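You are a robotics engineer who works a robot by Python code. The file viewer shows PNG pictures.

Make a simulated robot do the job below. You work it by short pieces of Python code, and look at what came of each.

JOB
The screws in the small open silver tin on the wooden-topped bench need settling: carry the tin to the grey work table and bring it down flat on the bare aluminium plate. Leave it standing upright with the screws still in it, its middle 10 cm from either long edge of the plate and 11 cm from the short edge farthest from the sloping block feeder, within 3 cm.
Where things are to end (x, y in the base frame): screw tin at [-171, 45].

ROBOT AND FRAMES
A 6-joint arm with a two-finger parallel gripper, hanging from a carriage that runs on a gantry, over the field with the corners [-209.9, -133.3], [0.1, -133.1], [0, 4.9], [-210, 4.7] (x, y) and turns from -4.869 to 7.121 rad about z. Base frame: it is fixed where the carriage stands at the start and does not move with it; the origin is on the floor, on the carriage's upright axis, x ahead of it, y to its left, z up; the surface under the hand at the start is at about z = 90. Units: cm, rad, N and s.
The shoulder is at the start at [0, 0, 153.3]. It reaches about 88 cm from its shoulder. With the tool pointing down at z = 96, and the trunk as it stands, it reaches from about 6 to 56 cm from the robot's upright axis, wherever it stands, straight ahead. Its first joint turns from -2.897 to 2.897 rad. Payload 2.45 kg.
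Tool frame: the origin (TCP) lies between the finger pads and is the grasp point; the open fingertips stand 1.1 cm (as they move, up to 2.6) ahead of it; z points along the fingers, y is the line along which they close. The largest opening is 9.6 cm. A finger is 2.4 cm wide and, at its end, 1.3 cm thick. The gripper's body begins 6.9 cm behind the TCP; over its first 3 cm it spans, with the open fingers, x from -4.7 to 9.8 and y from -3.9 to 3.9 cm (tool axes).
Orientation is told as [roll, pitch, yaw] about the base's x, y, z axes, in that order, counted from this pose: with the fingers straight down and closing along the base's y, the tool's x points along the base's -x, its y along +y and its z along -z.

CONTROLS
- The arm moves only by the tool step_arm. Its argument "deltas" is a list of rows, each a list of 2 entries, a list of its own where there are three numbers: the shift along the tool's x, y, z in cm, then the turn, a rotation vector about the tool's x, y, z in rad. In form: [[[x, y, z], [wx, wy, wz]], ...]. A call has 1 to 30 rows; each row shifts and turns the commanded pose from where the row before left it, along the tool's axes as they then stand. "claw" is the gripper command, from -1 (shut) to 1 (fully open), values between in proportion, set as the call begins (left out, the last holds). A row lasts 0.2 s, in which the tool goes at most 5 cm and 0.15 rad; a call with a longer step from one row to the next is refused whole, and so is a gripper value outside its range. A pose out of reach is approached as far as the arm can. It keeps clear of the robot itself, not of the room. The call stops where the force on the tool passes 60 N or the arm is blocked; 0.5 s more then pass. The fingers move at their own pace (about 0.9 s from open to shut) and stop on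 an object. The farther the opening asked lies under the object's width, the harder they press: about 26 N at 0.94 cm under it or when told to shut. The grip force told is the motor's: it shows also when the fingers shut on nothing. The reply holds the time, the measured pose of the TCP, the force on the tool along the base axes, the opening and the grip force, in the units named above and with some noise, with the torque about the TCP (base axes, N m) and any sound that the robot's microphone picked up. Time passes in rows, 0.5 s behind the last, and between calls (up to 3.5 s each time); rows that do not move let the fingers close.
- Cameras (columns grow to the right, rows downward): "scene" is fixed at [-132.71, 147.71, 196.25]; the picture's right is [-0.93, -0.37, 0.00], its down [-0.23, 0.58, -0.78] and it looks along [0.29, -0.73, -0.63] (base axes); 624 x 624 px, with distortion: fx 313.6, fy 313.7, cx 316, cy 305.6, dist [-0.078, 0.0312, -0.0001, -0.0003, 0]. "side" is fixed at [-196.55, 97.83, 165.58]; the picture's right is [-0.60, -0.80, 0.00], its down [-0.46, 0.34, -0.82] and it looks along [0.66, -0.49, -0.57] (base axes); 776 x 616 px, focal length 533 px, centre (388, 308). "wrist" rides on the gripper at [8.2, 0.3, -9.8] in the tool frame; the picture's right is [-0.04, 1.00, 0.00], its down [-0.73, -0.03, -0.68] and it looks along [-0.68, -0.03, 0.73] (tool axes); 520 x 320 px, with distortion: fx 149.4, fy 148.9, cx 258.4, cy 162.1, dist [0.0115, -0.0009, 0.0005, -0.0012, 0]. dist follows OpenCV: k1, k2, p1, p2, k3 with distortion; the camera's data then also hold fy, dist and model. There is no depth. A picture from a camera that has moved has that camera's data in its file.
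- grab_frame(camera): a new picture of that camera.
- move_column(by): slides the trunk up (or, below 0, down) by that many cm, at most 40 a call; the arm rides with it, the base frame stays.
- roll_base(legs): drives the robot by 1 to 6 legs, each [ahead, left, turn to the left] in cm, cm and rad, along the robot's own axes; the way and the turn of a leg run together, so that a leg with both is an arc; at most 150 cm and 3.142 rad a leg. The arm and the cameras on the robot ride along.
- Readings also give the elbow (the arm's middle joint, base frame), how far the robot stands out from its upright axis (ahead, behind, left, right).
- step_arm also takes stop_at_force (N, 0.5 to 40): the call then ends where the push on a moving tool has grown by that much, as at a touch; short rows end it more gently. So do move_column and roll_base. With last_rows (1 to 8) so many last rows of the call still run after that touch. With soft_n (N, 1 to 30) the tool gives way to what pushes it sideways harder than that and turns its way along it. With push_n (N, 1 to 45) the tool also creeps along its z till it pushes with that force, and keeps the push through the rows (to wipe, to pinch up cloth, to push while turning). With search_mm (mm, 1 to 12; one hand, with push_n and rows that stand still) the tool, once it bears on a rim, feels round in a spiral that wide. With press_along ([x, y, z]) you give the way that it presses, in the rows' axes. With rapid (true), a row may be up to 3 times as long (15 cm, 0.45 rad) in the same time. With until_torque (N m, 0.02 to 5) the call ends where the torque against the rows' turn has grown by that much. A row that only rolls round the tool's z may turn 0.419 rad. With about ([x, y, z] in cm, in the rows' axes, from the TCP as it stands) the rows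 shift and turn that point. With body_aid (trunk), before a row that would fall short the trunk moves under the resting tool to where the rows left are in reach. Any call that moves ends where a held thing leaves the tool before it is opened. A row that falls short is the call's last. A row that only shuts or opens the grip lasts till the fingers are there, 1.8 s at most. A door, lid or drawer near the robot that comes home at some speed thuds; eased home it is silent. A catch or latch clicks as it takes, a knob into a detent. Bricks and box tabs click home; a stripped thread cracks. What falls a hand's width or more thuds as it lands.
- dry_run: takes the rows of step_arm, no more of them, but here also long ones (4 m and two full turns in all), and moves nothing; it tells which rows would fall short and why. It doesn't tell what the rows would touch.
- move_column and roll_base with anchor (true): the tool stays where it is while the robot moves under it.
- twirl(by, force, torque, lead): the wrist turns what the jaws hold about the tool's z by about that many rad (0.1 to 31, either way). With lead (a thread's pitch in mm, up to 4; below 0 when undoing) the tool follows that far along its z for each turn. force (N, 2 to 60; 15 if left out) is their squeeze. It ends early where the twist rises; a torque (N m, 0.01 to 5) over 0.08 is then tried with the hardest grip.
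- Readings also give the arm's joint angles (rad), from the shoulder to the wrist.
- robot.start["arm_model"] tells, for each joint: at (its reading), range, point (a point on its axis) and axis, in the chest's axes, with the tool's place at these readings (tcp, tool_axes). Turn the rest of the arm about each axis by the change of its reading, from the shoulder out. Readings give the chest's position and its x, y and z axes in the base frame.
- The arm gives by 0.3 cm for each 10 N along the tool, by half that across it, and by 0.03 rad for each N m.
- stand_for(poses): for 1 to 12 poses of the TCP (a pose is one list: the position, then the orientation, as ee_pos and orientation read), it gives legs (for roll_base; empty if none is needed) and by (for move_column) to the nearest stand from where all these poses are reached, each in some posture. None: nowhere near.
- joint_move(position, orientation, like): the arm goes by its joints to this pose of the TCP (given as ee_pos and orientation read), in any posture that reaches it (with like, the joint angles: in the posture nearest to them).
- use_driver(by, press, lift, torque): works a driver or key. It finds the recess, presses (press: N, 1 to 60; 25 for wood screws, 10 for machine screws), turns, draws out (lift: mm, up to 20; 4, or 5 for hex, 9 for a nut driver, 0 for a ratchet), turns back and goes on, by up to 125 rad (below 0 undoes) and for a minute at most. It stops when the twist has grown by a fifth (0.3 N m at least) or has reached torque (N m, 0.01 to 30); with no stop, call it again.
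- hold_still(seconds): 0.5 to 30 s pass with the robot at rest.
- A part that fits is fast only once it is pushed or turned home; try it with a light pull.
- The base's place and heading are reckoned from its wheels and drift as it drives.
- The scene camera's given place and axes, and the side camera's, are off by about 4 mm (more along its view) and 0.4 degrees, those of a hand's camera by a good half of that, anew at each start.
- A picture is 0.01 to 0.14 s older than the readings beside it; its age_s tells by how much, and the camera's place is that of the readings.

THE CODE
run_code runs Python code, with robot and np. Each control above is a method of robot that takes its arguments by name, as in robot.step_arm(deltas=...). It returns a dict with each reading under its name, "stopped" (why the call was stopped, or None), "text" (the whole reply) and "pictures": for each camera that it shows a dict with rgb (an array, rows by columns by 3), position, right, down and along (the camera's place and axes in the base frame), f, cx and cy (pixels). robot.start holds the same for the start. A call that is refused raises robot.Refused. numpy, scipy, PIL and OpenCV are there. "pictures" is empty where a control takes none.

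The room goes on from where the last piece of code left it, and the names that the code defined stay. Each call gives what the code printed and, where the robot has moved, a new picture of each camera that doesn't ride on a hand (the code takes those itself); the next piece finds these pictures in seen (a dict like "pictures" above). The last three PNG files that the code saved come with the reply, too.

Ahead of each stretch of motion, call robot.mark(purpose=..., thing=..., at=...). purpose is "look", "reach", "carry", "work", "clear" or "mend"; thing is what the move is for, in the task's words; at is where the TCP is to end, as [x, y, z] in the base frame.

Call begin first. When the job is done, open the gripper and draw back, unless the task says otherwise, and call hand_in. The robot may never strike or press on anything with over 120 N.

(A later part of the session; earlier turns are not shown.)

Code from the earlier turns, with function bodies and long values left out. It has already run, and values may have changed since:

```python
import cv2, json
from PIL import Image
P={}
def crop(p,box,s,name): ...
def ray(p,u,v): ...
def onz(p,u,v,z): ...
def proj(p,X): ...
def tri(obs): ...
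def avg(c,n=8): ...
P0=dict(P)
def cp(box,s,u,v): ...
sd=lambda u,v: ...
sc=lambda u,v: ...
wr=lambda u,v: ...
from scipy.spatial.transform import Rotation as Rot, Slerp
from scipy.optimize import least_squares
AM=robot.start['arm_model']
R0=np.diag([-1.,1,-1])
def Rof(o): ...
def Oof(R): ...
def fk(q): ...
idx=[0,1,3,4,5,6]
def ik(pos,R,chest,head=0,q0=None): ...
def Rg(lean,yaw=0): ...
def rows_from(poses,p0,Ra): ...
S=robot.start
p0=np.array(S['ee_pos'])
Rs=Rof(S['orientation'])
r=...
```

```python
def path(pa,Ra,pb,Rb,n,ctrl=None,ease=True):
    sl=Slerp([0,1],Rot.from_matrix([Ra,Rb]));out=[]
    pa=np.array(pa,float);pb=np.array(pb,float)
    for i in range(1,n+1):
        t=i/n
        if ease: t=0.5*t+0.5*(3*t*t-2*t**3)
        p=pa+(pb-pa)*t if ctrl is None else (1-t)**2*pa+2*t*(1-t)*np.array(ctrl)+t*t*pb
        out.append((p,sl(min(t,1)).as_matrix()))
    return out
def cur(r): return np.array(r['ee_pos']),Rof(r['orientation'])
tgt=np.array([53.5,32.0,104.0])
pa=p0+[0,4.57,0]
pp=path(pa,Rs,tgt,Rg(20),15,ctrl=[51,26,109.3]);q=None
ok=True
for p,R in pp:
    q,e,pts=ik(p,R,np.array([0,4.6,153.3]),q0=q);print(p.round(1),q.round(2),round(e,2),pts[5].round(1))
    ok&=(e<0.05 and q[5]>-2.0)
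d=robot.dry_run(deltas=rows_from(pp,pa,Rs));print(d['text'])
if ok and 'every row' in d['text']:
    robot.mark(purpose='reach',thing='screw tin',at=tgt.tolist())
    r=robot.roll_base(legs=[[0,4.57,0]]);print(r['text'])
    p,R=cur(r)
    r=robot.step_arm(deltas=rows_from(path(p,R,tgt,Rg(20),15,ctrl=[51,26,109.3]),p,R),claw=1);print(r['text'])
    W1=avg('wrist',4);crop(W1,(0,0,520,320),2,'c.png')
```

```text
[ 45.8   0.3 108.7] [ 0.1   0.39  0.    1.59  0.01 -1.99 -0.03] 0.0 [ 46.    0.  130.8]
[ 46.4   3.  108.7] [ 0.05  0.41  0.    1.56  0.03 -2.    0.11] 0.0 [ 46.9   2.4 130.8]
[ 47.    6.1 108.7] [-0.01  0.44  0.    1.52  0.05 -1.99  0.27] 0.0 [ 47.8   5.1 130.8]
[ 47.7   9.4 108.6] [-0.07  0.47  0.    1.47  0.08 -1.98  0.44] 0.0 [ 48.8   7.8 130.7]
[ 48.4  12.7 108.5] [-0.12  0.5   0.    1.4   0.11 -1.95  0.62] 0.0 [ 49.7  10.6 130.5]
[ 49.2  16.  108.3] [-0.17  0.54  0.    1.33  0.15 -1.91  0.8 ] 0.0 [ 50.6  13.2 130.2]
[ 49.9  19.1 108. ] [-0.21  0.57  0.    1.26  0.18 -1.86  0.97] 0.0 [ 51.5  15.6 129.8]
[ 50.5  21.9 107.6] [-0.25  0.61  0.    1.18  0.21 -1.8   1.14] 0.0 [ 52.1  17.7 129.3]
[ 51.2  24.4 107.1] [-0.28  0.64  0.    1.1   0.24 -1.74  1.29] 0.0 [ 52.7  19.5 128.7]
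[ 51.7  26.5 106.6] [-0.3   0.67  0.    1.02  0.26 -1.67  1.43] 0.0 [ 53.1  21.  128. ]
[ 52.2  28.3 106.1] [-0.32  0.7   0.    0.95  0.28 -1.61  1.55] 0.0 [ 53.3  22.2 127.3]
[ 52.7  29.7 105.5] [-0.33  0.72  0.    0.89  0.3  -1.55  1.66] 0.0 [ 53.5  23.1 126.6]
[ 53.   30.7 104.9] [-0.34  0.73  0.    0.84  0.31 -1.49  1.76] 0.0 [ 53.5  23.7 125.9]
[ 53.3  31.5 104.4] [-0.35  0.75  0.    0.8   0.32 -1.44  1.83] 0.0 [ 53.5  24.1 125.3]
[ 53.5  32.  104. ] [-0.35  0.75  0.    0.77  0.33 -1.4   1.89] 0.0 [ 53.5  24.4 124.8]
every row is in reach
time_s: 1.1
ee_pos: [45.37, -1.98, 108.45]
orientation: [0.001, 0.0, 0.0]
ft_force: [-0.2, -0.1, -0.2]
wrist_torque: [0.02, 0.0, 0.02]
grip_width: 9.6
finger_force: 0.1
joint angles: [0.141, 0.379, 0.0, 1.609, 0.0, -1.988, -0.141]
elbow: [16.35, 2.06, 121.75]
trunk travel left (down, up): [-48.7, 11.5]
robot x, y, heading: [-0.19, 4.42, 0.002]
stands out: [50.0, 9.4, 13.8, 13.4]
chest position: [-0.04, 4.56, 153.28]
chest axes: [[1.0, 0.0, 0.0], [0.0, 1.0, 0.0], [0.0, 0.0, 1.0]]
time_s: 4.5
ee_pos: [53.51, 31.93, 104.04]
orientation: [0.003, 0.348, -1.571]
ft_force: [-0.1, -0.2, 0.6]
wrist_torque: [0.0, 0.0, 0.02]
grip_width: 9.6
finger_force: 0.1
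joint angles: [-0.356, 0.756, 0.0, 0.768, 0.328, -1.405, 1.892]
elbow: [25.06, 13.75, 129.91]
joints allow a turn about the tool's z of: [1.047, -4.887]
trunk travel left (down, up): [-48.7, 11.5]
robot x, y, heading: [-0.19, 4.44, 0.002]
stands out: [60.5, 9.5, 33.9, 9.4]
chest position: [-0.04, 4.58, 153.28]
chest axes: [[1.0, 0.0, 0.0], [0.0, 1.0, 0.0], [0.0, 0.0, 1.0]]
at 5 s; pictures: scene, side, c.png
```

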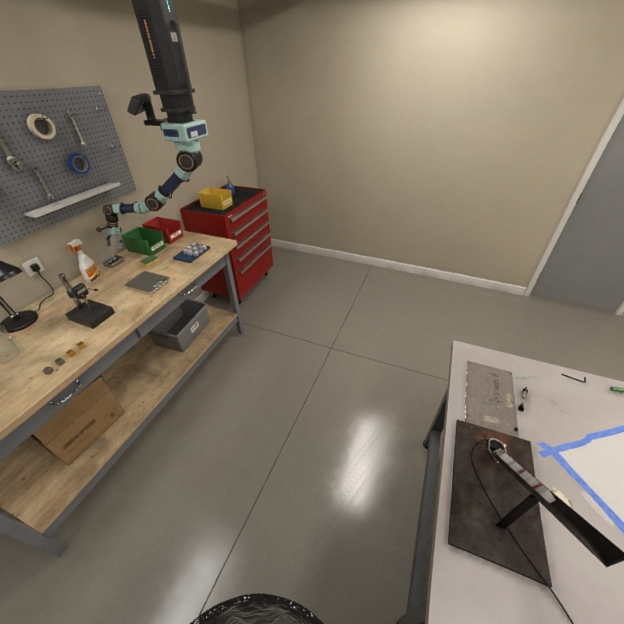

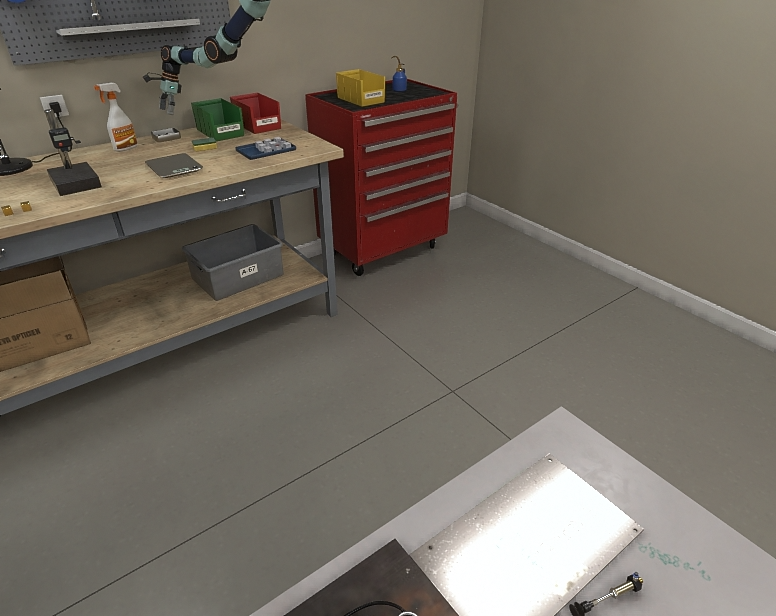

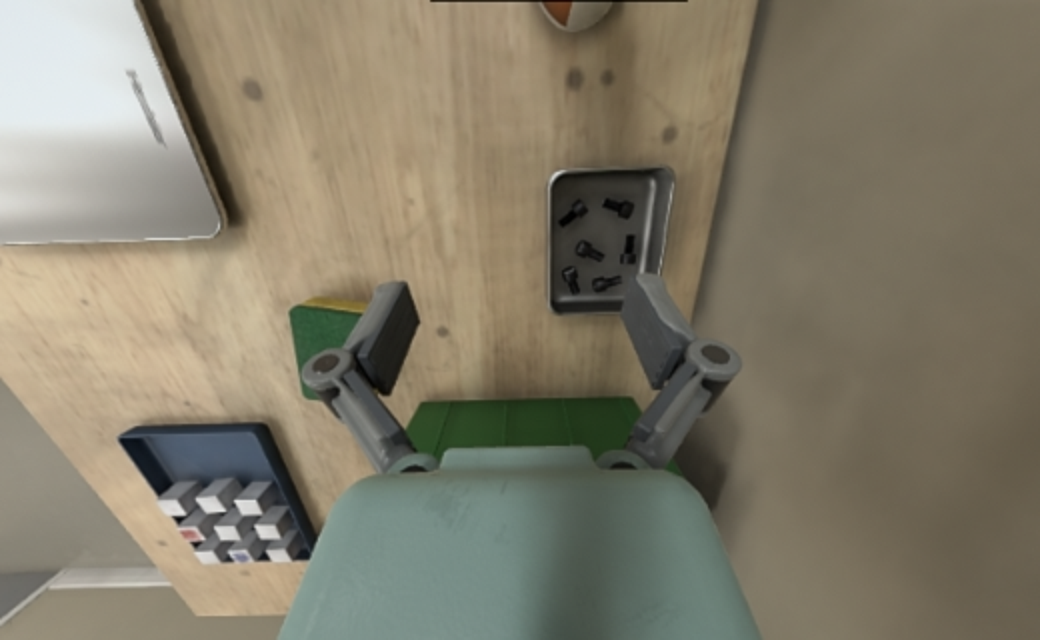

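```python
crop(W1,(260,70,360,170),10,'a.png')
crop(W1,(140,120,380,240),5,'b.png')
print({k:v for k,v in W1.items() if k!='rgb'})
w0=lambda u,v:(P0['wrist'],*cp((400,110),8,u,v)); w1=lambda u,v:(W1,*cp((0,0),2,u,v))
print('knots',tri([w0(545,470),w1(669.5,134)]),tri([w0(708,225),w1(574.5,78)]),tri([w0(788,373),w1(607,77)]))
def ortho(p,x0,x1,y0,y1,z,s,name):
    xs=np.arange(x0,x1,1/s);ys=np.arange(y1,y0,-1/s);X,Y=np.meshgrid(xs,ys)
    uv=proj(p,np.c_[X.ravel(),Y.ravel(),np.full(X.size,z)]).astype(np.float32).reshape(*X.shape,2)
    im=cv2.remap(p['rgb'],uv[...,0],uv[...,1],cv2.INTER_CUBIC).copy()
    st=1 if s>=40 else 5
    for x in range(int(np.ceil(x0)),int(x1)):
        if x%st==0:
            c=int(round((x-x0)*s));cv2.line(im,(c,0),(c,12),(255,255,0),1);cv2.putText(im,str(x),(c-10,26),0,.4,(255,255,0),1)
    for y in range(int(np.ceil(y0)),int(y1)):
        if y%st==0:
            c=int(round((y1-y)*s));cv2.line(im,(0,c),(12,c),(255,255,0),1);cv2.putText(im,str(y),(14,c+4),0,.4,(255,255,0),1)
    Image.fromarray(im).save(name);return im
_=ortho(W1,53,71,24,42,93,50,'c.png')
```

```text
{'position': array([ 53.9 ,  36.49, 116.07]), 'right': array([ 0.999, -0.037, -0.013]), 'down': array([-0.029, -0.921,  0.388]), 'along': array([-0.026, -0.388, -0.921]), 'f': 149.4, 'cx': 258.4, 'cy': 162.1, 'fy': 148.9, 'dist': array([ 0.011, -0.001,  0.001, -0.001,  0.   ]), 'model': 'radial', 'age_s': 0.092}
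knots (array([63.11, 39.86, 94.28]), [0.0, 0.0]) (array([57.95, 44.14, 89.85]), [0.12, 0.12]) (array([59.3 , 42.74, 94.33]), [0.28, 0.28])
at 5 s; pictures: a.png, b.png, c.png
```

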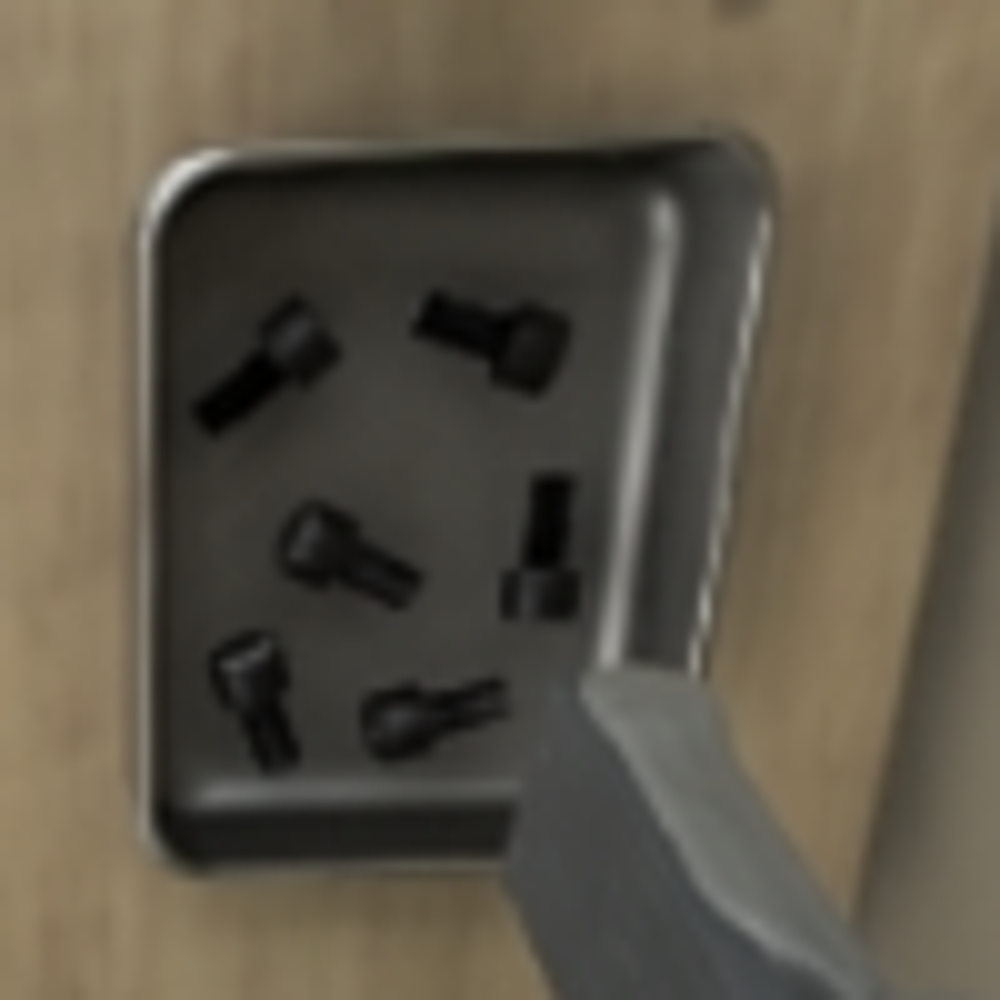

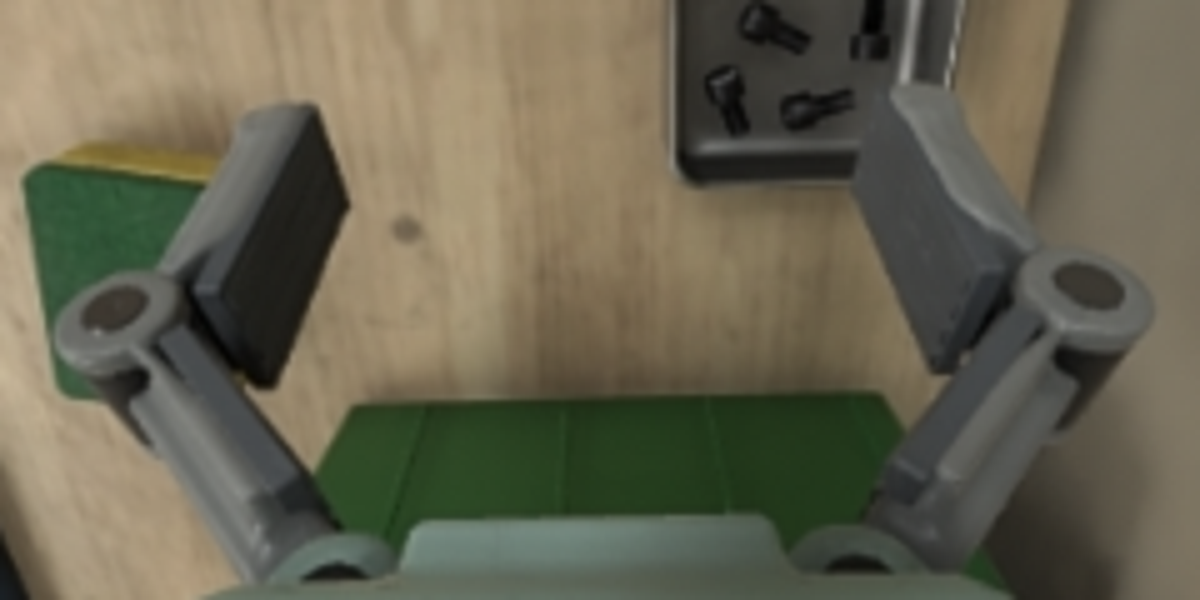

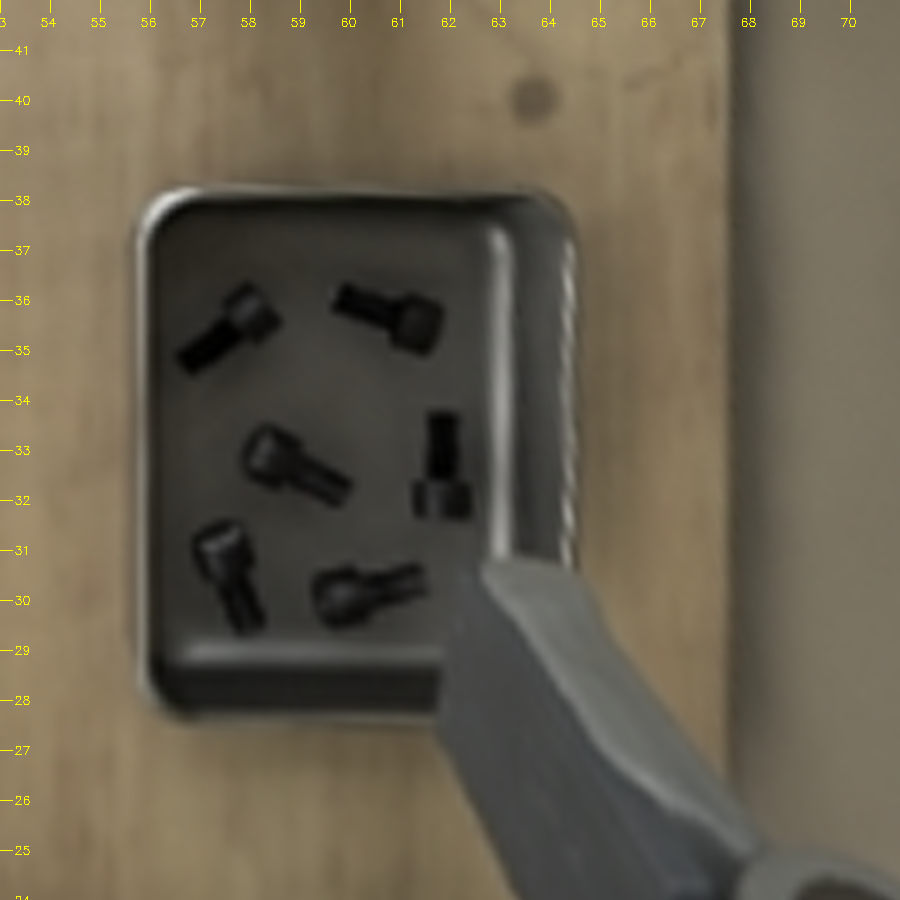

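```python
p,R=cur(r)
for nm,X,uv in [('L+',[1.1,-4.8,1.1],(316,107)),('L-',[-1.1,-4.8,1.1],(349,207)),('R+',[1.1,4.8,1.1],(893,90)),('R-',[-1.1,4.8,1.1],(852,182))]:
    print(nm,proj(W1,p+R@np.array(X)).round(1),np.round(cp((140,120),5,*uv),1))
print(R.T@(W1['position']-p),R.T@W1['right'],R.T@W1['down'],R.T@W1['along'])
for zc in (136,133,131,130,129):
    for t in ([53.5,31.9,104],[56,32.3,102],[60.1,32.8,96.5],[60.1,32.8,92]):
        q,e,pts=ik(t,Rg(20 if t[0]<55 else 22),np.array([0,4.58,zc]),q0=[-.35,.9,0,.9,.3,-1.6,1.9]);print(zc,t,q.round(2),round(e,2),pts[3].round(1),pts[4].round(1))
w1=lambda u,v:(W1,*cp((140,120),5,u,v))
print('green bin base',onz(*w1(352,407),90),onz(*w1(880,392),90))
```

```text
L+ [[202.2 140.6]] [202.7 140.9]
L- [[208.9 159.3]] [209.3 160.9]
R+ [[313.3 137.1]] [318.1 137.5]
R- [[308.4 156.6]] [309.9 155.9]
[ 8.389  0.418 -9.753] [-0.039  0.999  0.003] [-0.733 -0.027 -0.679] [-0.679 -0.029  0.734]
136 [53.5, 31.9, 104] [-0.35  0.81  0.    1.22  0.35 -1.89  2.06] 0.0 [ 26.5  14.4 114.4] [ 36.2  17.9 115.5]
136 [56, 32.3, 102] [-0.33  0.87  0.    1.04  0.37 -1.76  2.  ] 0.0 [ 27.8  14.2 115.9] [ 37.6  17.6 115.7]
136 [60.1, 32.8, 96.5] [-0.32  1.12  0.    0.34  0.37 -1.35  1.83] 0.0 [ 31.8  15.1 123.9] [ 40.6  18.  119.3]
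136 [60.1, 32.8, 92] [-0.32  1.11  0.    0.22  0.39 -1.2   1.78] 0.93 [ 31.6  15.1 123.5] [ 39.7  17.8 117.6]
133 [53.5, 31.9, 104] [-0.35  0.85  0.    1.26  0.35 -1.96  2.08] 0.0 [ 27.2  14.6 112.4] [ 36.8  18.2 114.3]
133 [56, 32.3, 102] [-0.33  0.9   0.    1.08  0.37 -1.83  2.03] 0.0 [ 28.3  14.4 113.8] [ 38.1  17.8 114.3]
133 [60.1, 32.8, 96.5] [-0.32  1.07  0.    0.56  0.36 -1.5   1.89] 0.0 [ 31.1  14.9 119.1] [ 40.5  18.  116. ]
133 [60.1, 32.8, 92] [-0.32  1.15  0.    0.22  0.38 -1.26  1.8 ] 0.23 [ 32.1  15.2 122. ] [ 40.5  18.  116.6]
131 [53.5, 31.9, 104] [-0.35  0.88  0.    1.27  0.36 -2.    2.1 ] 0.0 [ 27.8  14.8 111.2] [ 37.3  18.3 113.5]
131 [56, 32.3, 102] [-0.33  0.92  0.    1.11  0.38 -1.87  2.05] 0.0 [ 28.7  14.5 112.4] [ 38.5  17.9 113.4]
131 [60.1, 32.8, 96.5] [-0.32  1.06  0.    0.63  0.36 -1.57  1.91] 0.0 [ 31.   14.9 116.9] [ 40.6  18.  114.5]
131 [60.1, 32.8, 92] [-0.32  1.1   0.    0.4   0.37 -1.39  1.84] 0.0 [ 31.5  15.  118.3] [ 40.5  18.  114. ]
130 [53.5, 31.9, 104] [-0.35  0.89  0.    1.28  0.36 -2.02  2.11] 0.0 [ 28.   14.9 110.7] [ 37.5  18.4 113.1]
130 [56, 32.3, 102] [-0.33  0.93  0.    1.12  0.38 -1.89  2.06] 0.0 [ 28.9  14.6 111.8] [ 38.7  18.  113. ]
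130 [60.1, 32.8, 96.5] [-0.32  1.06  0.    0.66  0.36 -1.6   1.92] 0.0 [ 31.   14.9 116. ] [ 40.7  18.1 113.9]
130 [60.1, 32.8, 92] [-0.32  1.08  0.    0.48  0.37 -1.44  1.86] 0.0 [ 31.3  15.  116.6] [ 40.5  18.  112.8]
129 [53.5, 31.9, 104] [-0.35  0.91  0.    1.28  0.37 -2.04  2.12] 0.0 [ 28.3  15.  110.1] [ 37.7  18.5 112.8]
129 [56, 32.3, 102] [-0.33  0.94  0.    1.12  0.39 -1.91  2.06] 0.0 [ 29.1  14.7 111.2] [ 38.8  18.  112.7]
129 [60.1, 32.8, 96.5] [-0.32  1.07  0.    0.69  0.36 -1.62  1.93] 0.0 [ 31.1  14.9 115.1] [ 40.8  18.1 113.3]
129 [60.1, 32.8, 92] [-0.32  1.07  0.    0.53  0.37 -1.48  1.88] 0.0 [ 31.1  14.9 115.2] [ 40.5  18.  111.9]
green bin base [42.489 16.852 90.   ] [64.791 17.002 90.   ]
at 5 s; pictures: none, as the robot has not moved
```

```python
tgt=np.array([60.0,32.7,96.5]);Rt=Rg(22,np.radians(-0.5))
robot.mark(purpose='reach',thing='screw tin',at=tgt.tolist())
r=robot.move_column(by=-19,anchor=True);print(r['text'])
p,R=cur(r)
rows=rows_from(path(p,R,tgt,Rt,7,ctrl=[59.5,32.6,102]),p,R)
d=robot.dry_run(deltas=rows);print(d['text'])
if not r['stopped'] and 'every row' in d['text']:
    r=robot.step_arm(deltas=rows);print(r['text'])
    W2=avg('wrist',4);crop(W2,(0,0,520,320),2,'c.png');crop(W2,(190,70,330,200),7,'a.png');_=ortho(W2,52,70,24,42,93,50,'b.png')
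```

```text
time_s: 7.9
ee_pos: [53.59, 31.88, 104.2]
orientation: [0.005, 0.348, -1.57]
ft_force: [0.4, -0.4, -0.3]
wrist_torque: [0.02, 0.01, -0.02]
grip_width: 9.6
finger_force: 0.1
joint angles: [-0.356, 0.838, 0.0, 1.244, 0.347, -1.932, 2.073]
elbow: [26.91, 14.54, 113.44]
trunk travel left (down, up): [-29.7, 30.5]
robot x, y, heading: [-0.19, 4.44, 0.002]
stands out: [60.5, 9.4, 33.9, 9.4]
chest position: [-0.05, 4.54, 134.42]
chest axes: [[1.0, 0.0, 0.0001], [0.0, 1.0, 0.0], [-0.0001, 0.0, 1.0]]
every row is in reach
time_s: 9.7
ee_pos: [59.72, 32.72, 96.33]
orientation: [-0.003, 0.382, -1.58]
ft_force: [0.1, -0.3, -0.4]
wrist_torque: [0.01, -0.01, 0.01]
grip_width: 9.6
finger_force: 0.2
joint angles: [-0.321, 1.058, 0.0, 0.525, 0.363, -1.466, 1.883]
elbow: [31.13, 14.95, 120.12]
joints allow a turn about the tool's z of: [1.047, -4.887]
trunk travel left (down, up): [-29.7, 30.5]
robot x, y, heading: [-0.19, 4.44, 0.002]
stands out: [66.8, 9.4, 34.2, 9.4]
chest position: [-0.08, 4.53, 134.43]
chest axes: [[1.0, 0.0, -0.0002], [0.0, 1.0, -0.0001], [0.0002, 0.0001, 1.0]]
at 10 s; pictures: scene, side, c.png, a.png, b.png
```

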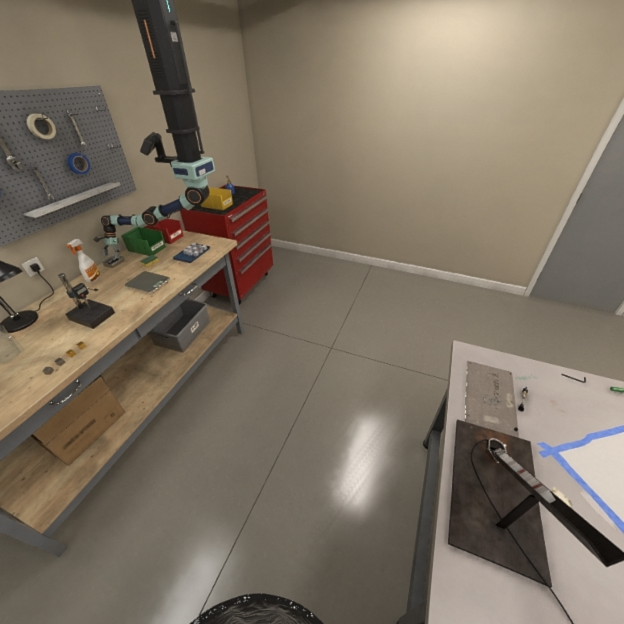

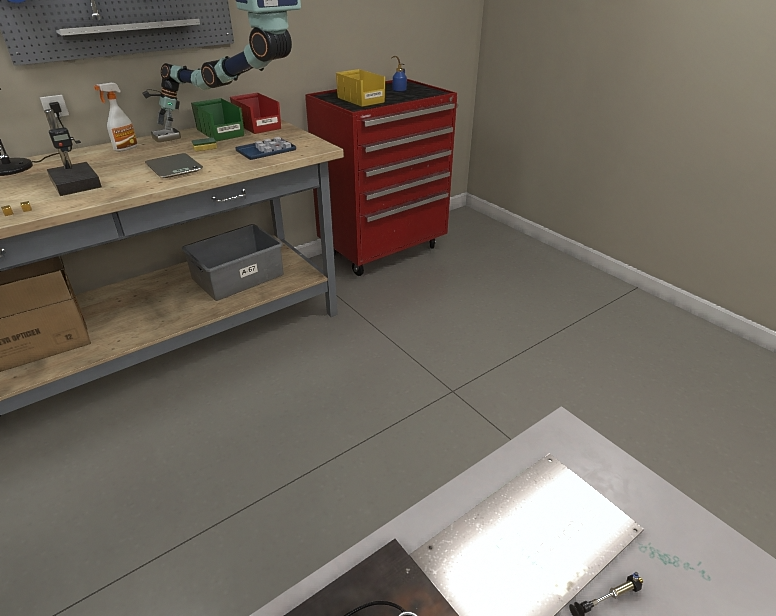

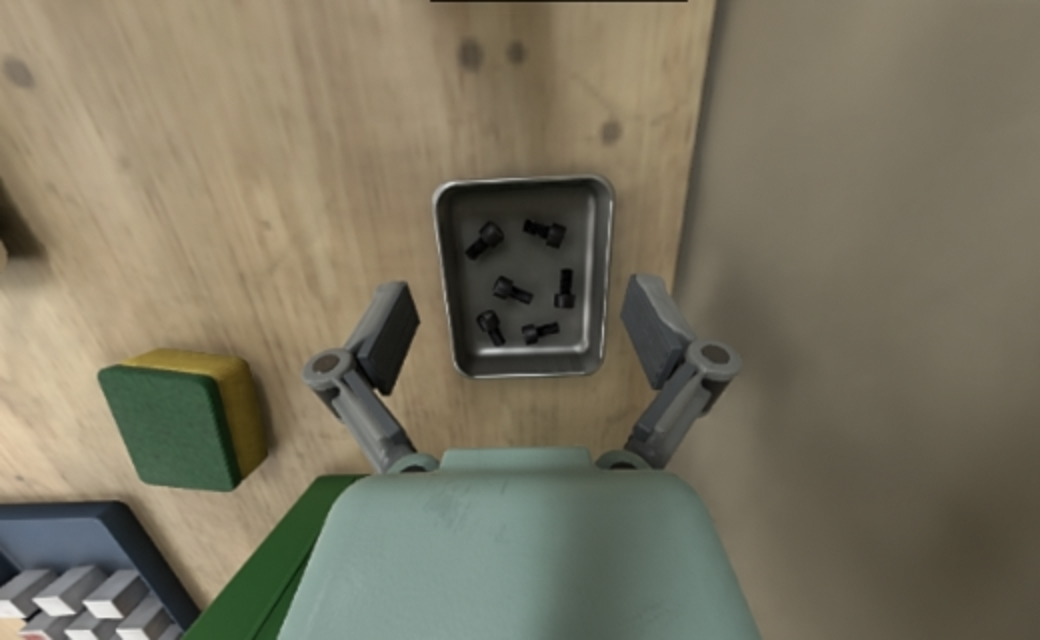

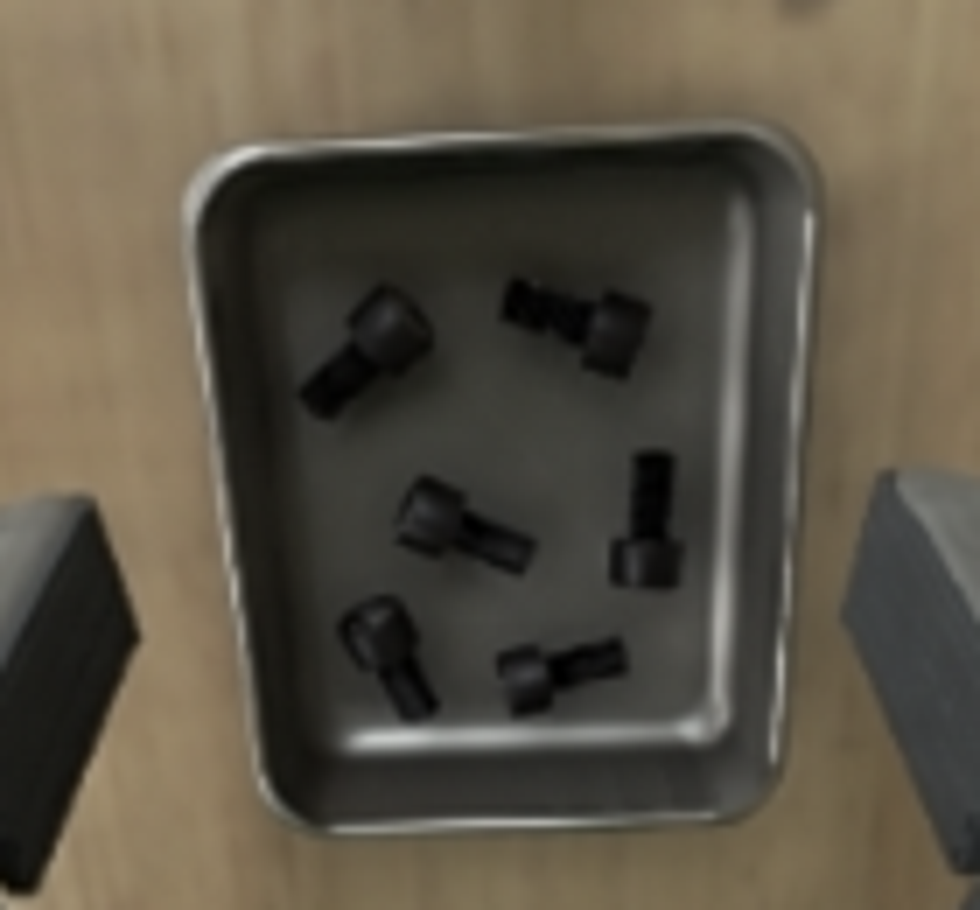

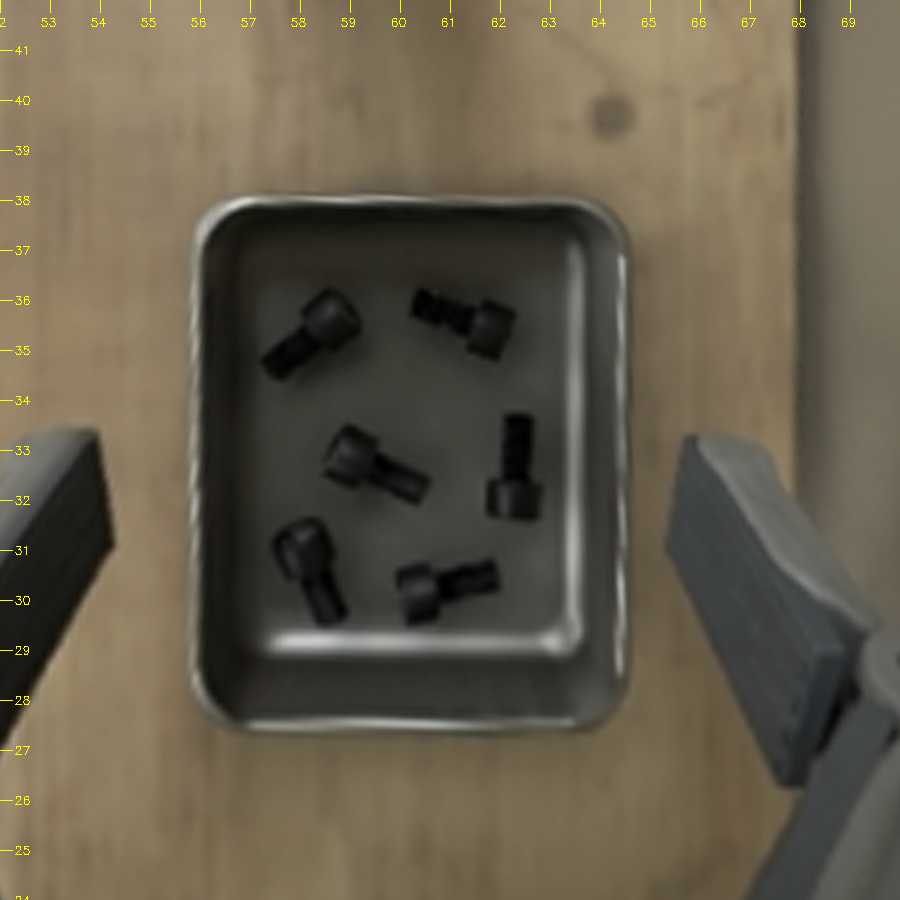

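```python
w1=lambda u,v:(W1,*cp((0,0),2,u,v));w2=lambda u,v:(W2,*cp((0,0),2,u,v))
for a,b in [((669.5,134),(611,132)),((574.5,78),(470,54)),((607,77),(515,52)),((252,90),(18,72))]: print(tri([w1(*a),w2(*b)]))
robot.mark(purpose='reach',thing='screw tin',at=[60.07,32.7,92.1])
p,R=cur(r)
rows=rows_from([(p+[0.3,0,-0.6],R),(p+[0.38,0,-1.2],R)],p,R)
d=robot.dry_run(deltas=rows);print(d['text'])
if 'every row' in d['text']:
    r=robot.step_arm(deltas=rows);print(r['text'])
    W3=avg('wrist',4);_=ortho(W3,52,70,24,42,93,50,'b.png');print(W3['position'])
```

```text
(array([65.23, 40.55, 89.21]), [0.1, 0.1])
(array([57.87, 44.23, 89.42]), [0.09, 0.09])
(array([60.15, 44.16, 89.49]), [0.09, 0.09])
(array([34.75, 44.36, 89.61]), [0.03, 0.03])
every row is in reach
time_s: 10.6
ee_pos: [60.25, 32.75, 95.13]
orientation: [-0.005, 0.38, -1.58]
ft_force: [0.8, 0.0, -0.7]
wrist_torque: [0.02, 0.0, -0.02]
grip_width: 9.6
finger_force: 0.1
joint angles: [-0.319, 1.196, 0.0, 0.195, 0.377, -1.288, 1.81]
elbow: [32.68, 15.34, 124.72]
joints allow a turn about the tool's z of: [1.222, -4.712]
trunk travel left (down, up): [-29.7, 30.5]
robot x, y, heading: [-0.19, 4.44, 0.002]
stands out: [67.2, 9.4, 34.2, 9.4]
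chest position: [-0.06, 4.54, 134.41]
chest axes: [[1.0, 0.0, 0.0], [0.0, 1.0, 0.0], [0.0, 0.0, 1.0]]
[ 60.72  36.88 107.23]
at 11 s; pictures: scene, side, b.png
```

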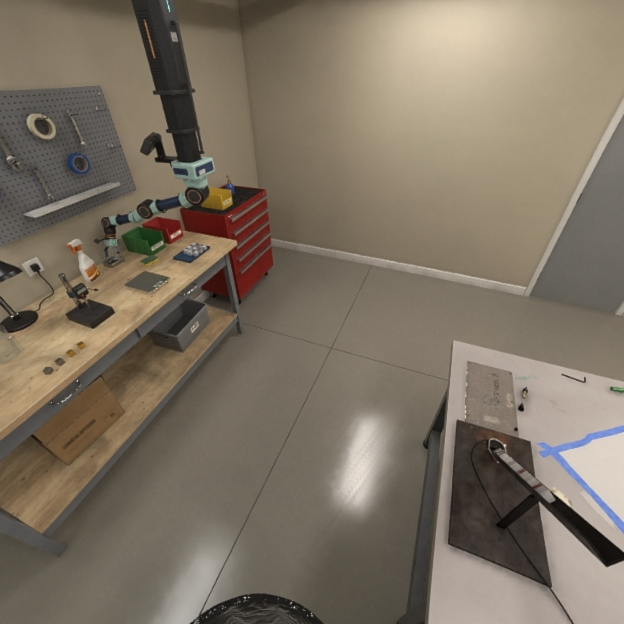

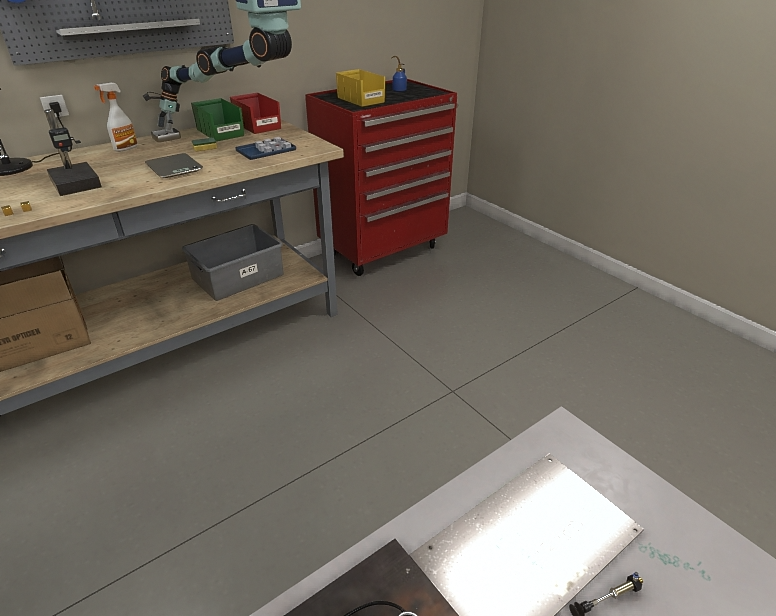

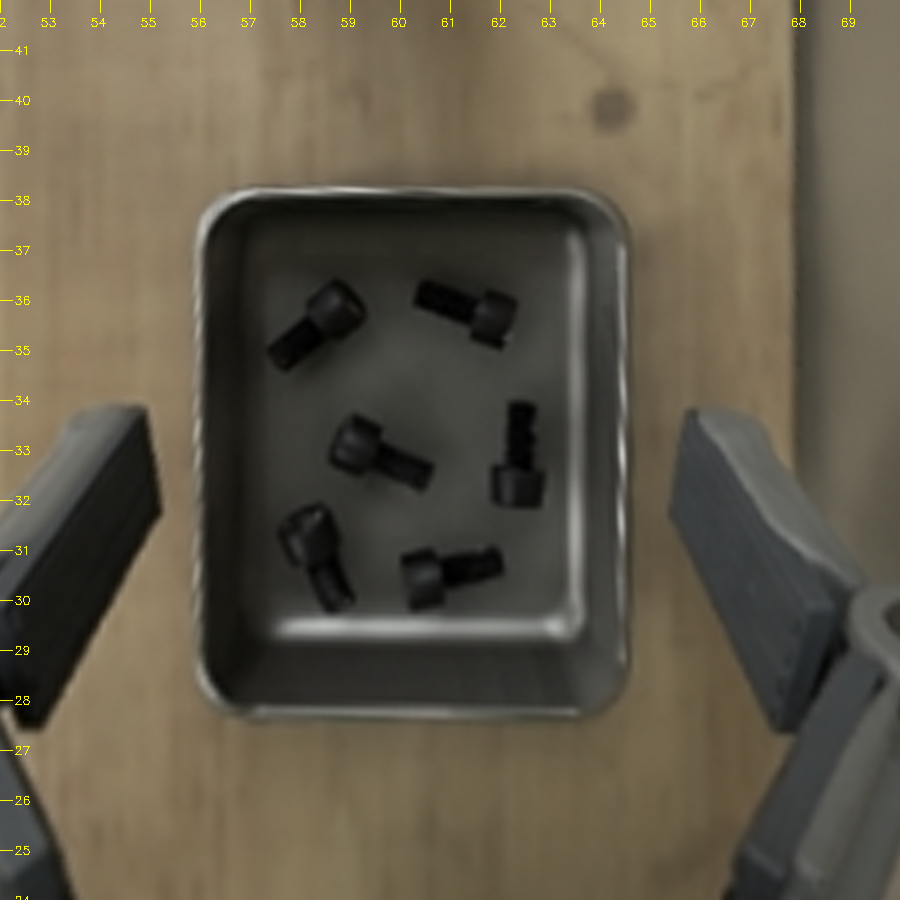

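```python
r=robot.move_column(by=-3.05,stop_at_force=4);print(r['text'])
W4=avg('wrist',4);_=ortho(W4,52,70,24,42,93,50,'b.png');crop(W4,(0,0,520,320),2,'c.png')
```

```text
time_s: 13.0
ee_pos: [60.22, 32.78, 92.13]
orientation: [-0.003, 0.38, -1.58]
ft_force: [-0.4, -0.1, 0.4]
wrist_torque: [0.03, 0.03, 0.02]
grip_width: 9.6
finger_force: 0.1
joint angles: [-0.319, 1.194, 0.0, 0.197, 0.377, -1.285, 1.812]
elbow: [32.46, 15.34, 121.92]
trunk travel left (down, up): [-26.6, 33.6]
robot x, y, heading: [-0.19, 4.44, 0.002]
stands out: [67.3, 9.4, 34.3, 9.4]
chest position: [0.12, 4.57, 131.35]
chest axes: [[1.0, 0.0, 0.0001], [0.0, 1.0, 0.0], [-0.0001, 0.0, 1.0]]
at 13 s; pictures: scene, side, b.png, c.png
```

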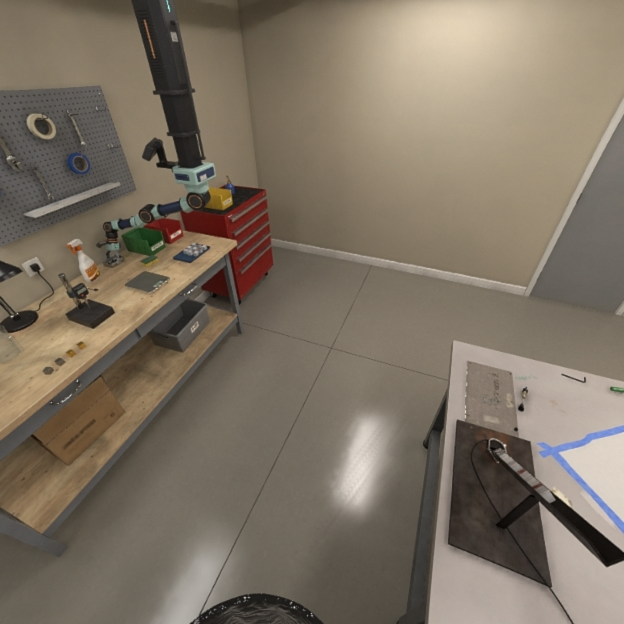

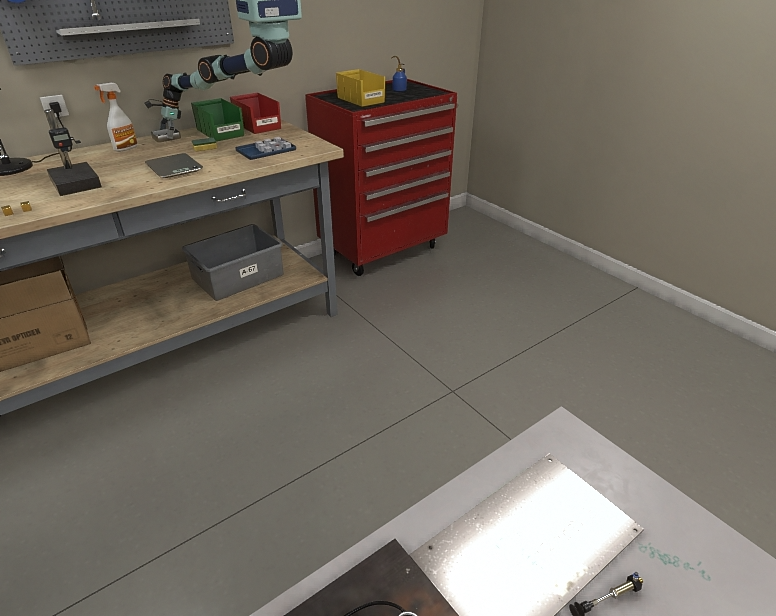

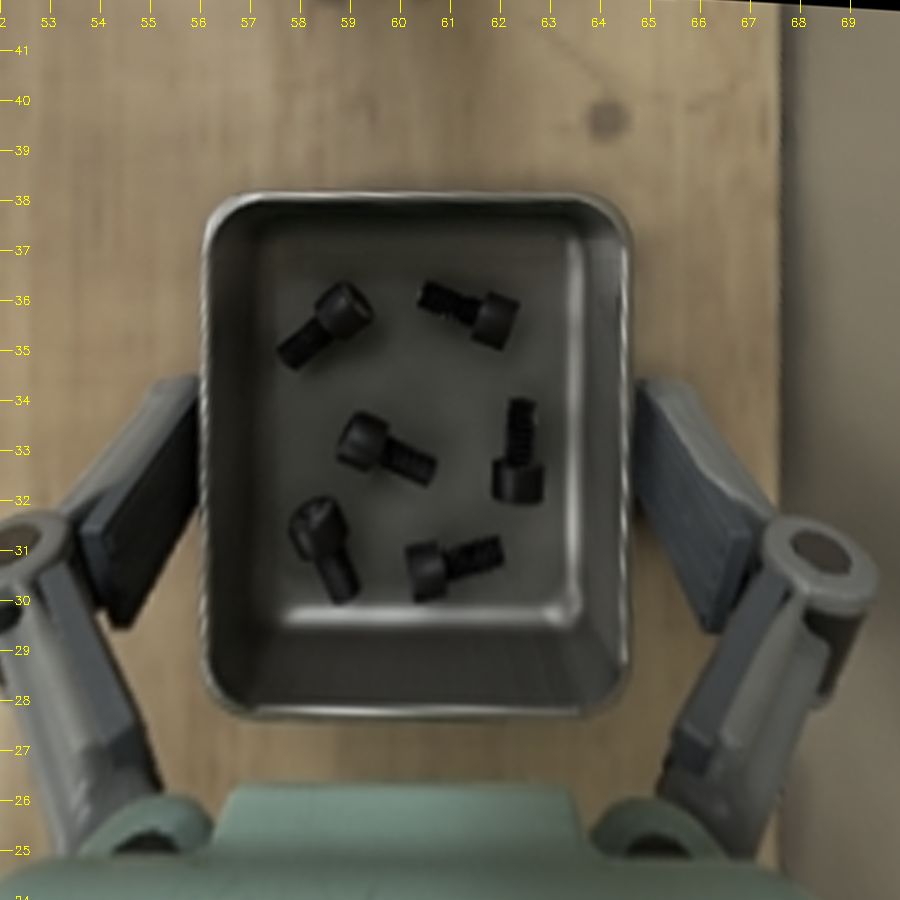

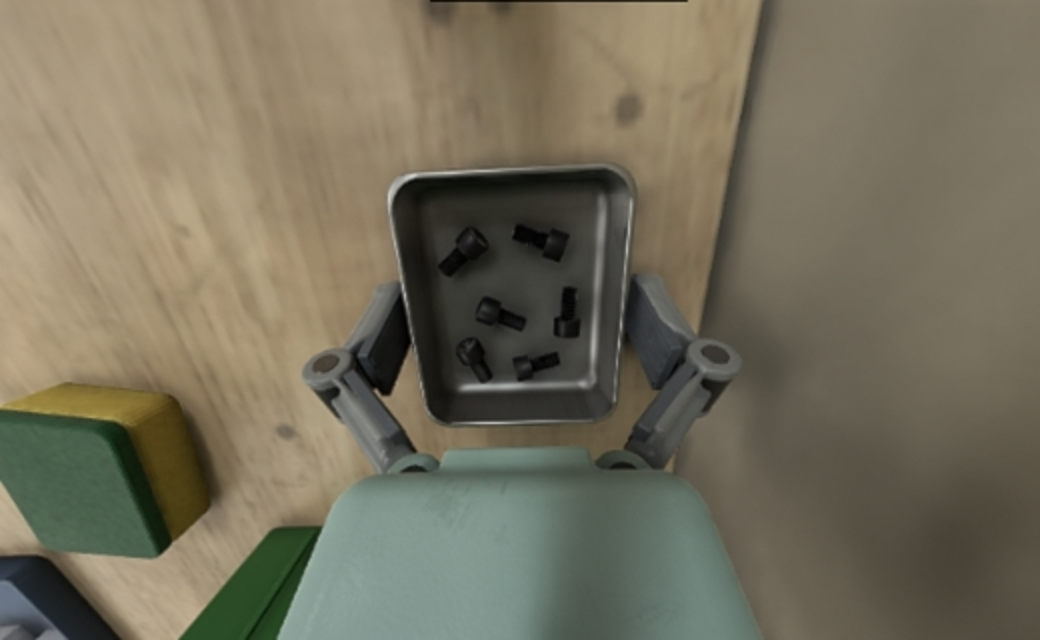

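```python
Z=[[0,0,0],[0,0,0]]
r=robot.step_arm(deltas=[Z,Z],claw=0.55);print(r['text'])
W5=avg('wrist',4);_=ortho(W5,52,70,24,42,93,50,'b.png');crop(W5,(0,0,520,320),2,'c.png')
G=r
```

```text
time_s: 13.7
ee_pos: [60.28, 32.77, 92.01]
orientation: [-0.003, 0.382, -1.58]
ft_force: [-0.8, -0.2, 0.8]
mean force: [-0.18, -0.13, 0.02]
wrist_torque: [0.01, 0.05, 0.03]
grip_width: 9.0
finger_force: 26.0
joint angles: [-0.319, 1.189, 0.0, 0.206, 0.377, -1.288, 1.812]
elbow: [32.52, 15.04, 121.85]
joints allow a turn about the tool's z of: [1.222, -4.712]
trunk travel left (down, up): [-26.6, 33.6]
robot x, y, heading: [-0.19, 4.44, 0.002]
stands out: [66.9, 9.4, 34.2, 9.4]
chest position: [0.1, 4.57, 131.35]
chest axes: [[1.0, 0.0, -0.0001], [0.0, 1.0, 0.0], [0.0001, 0.0, 1.0]]
at 14 s; pictures: scene, side, b.png, c.png
```

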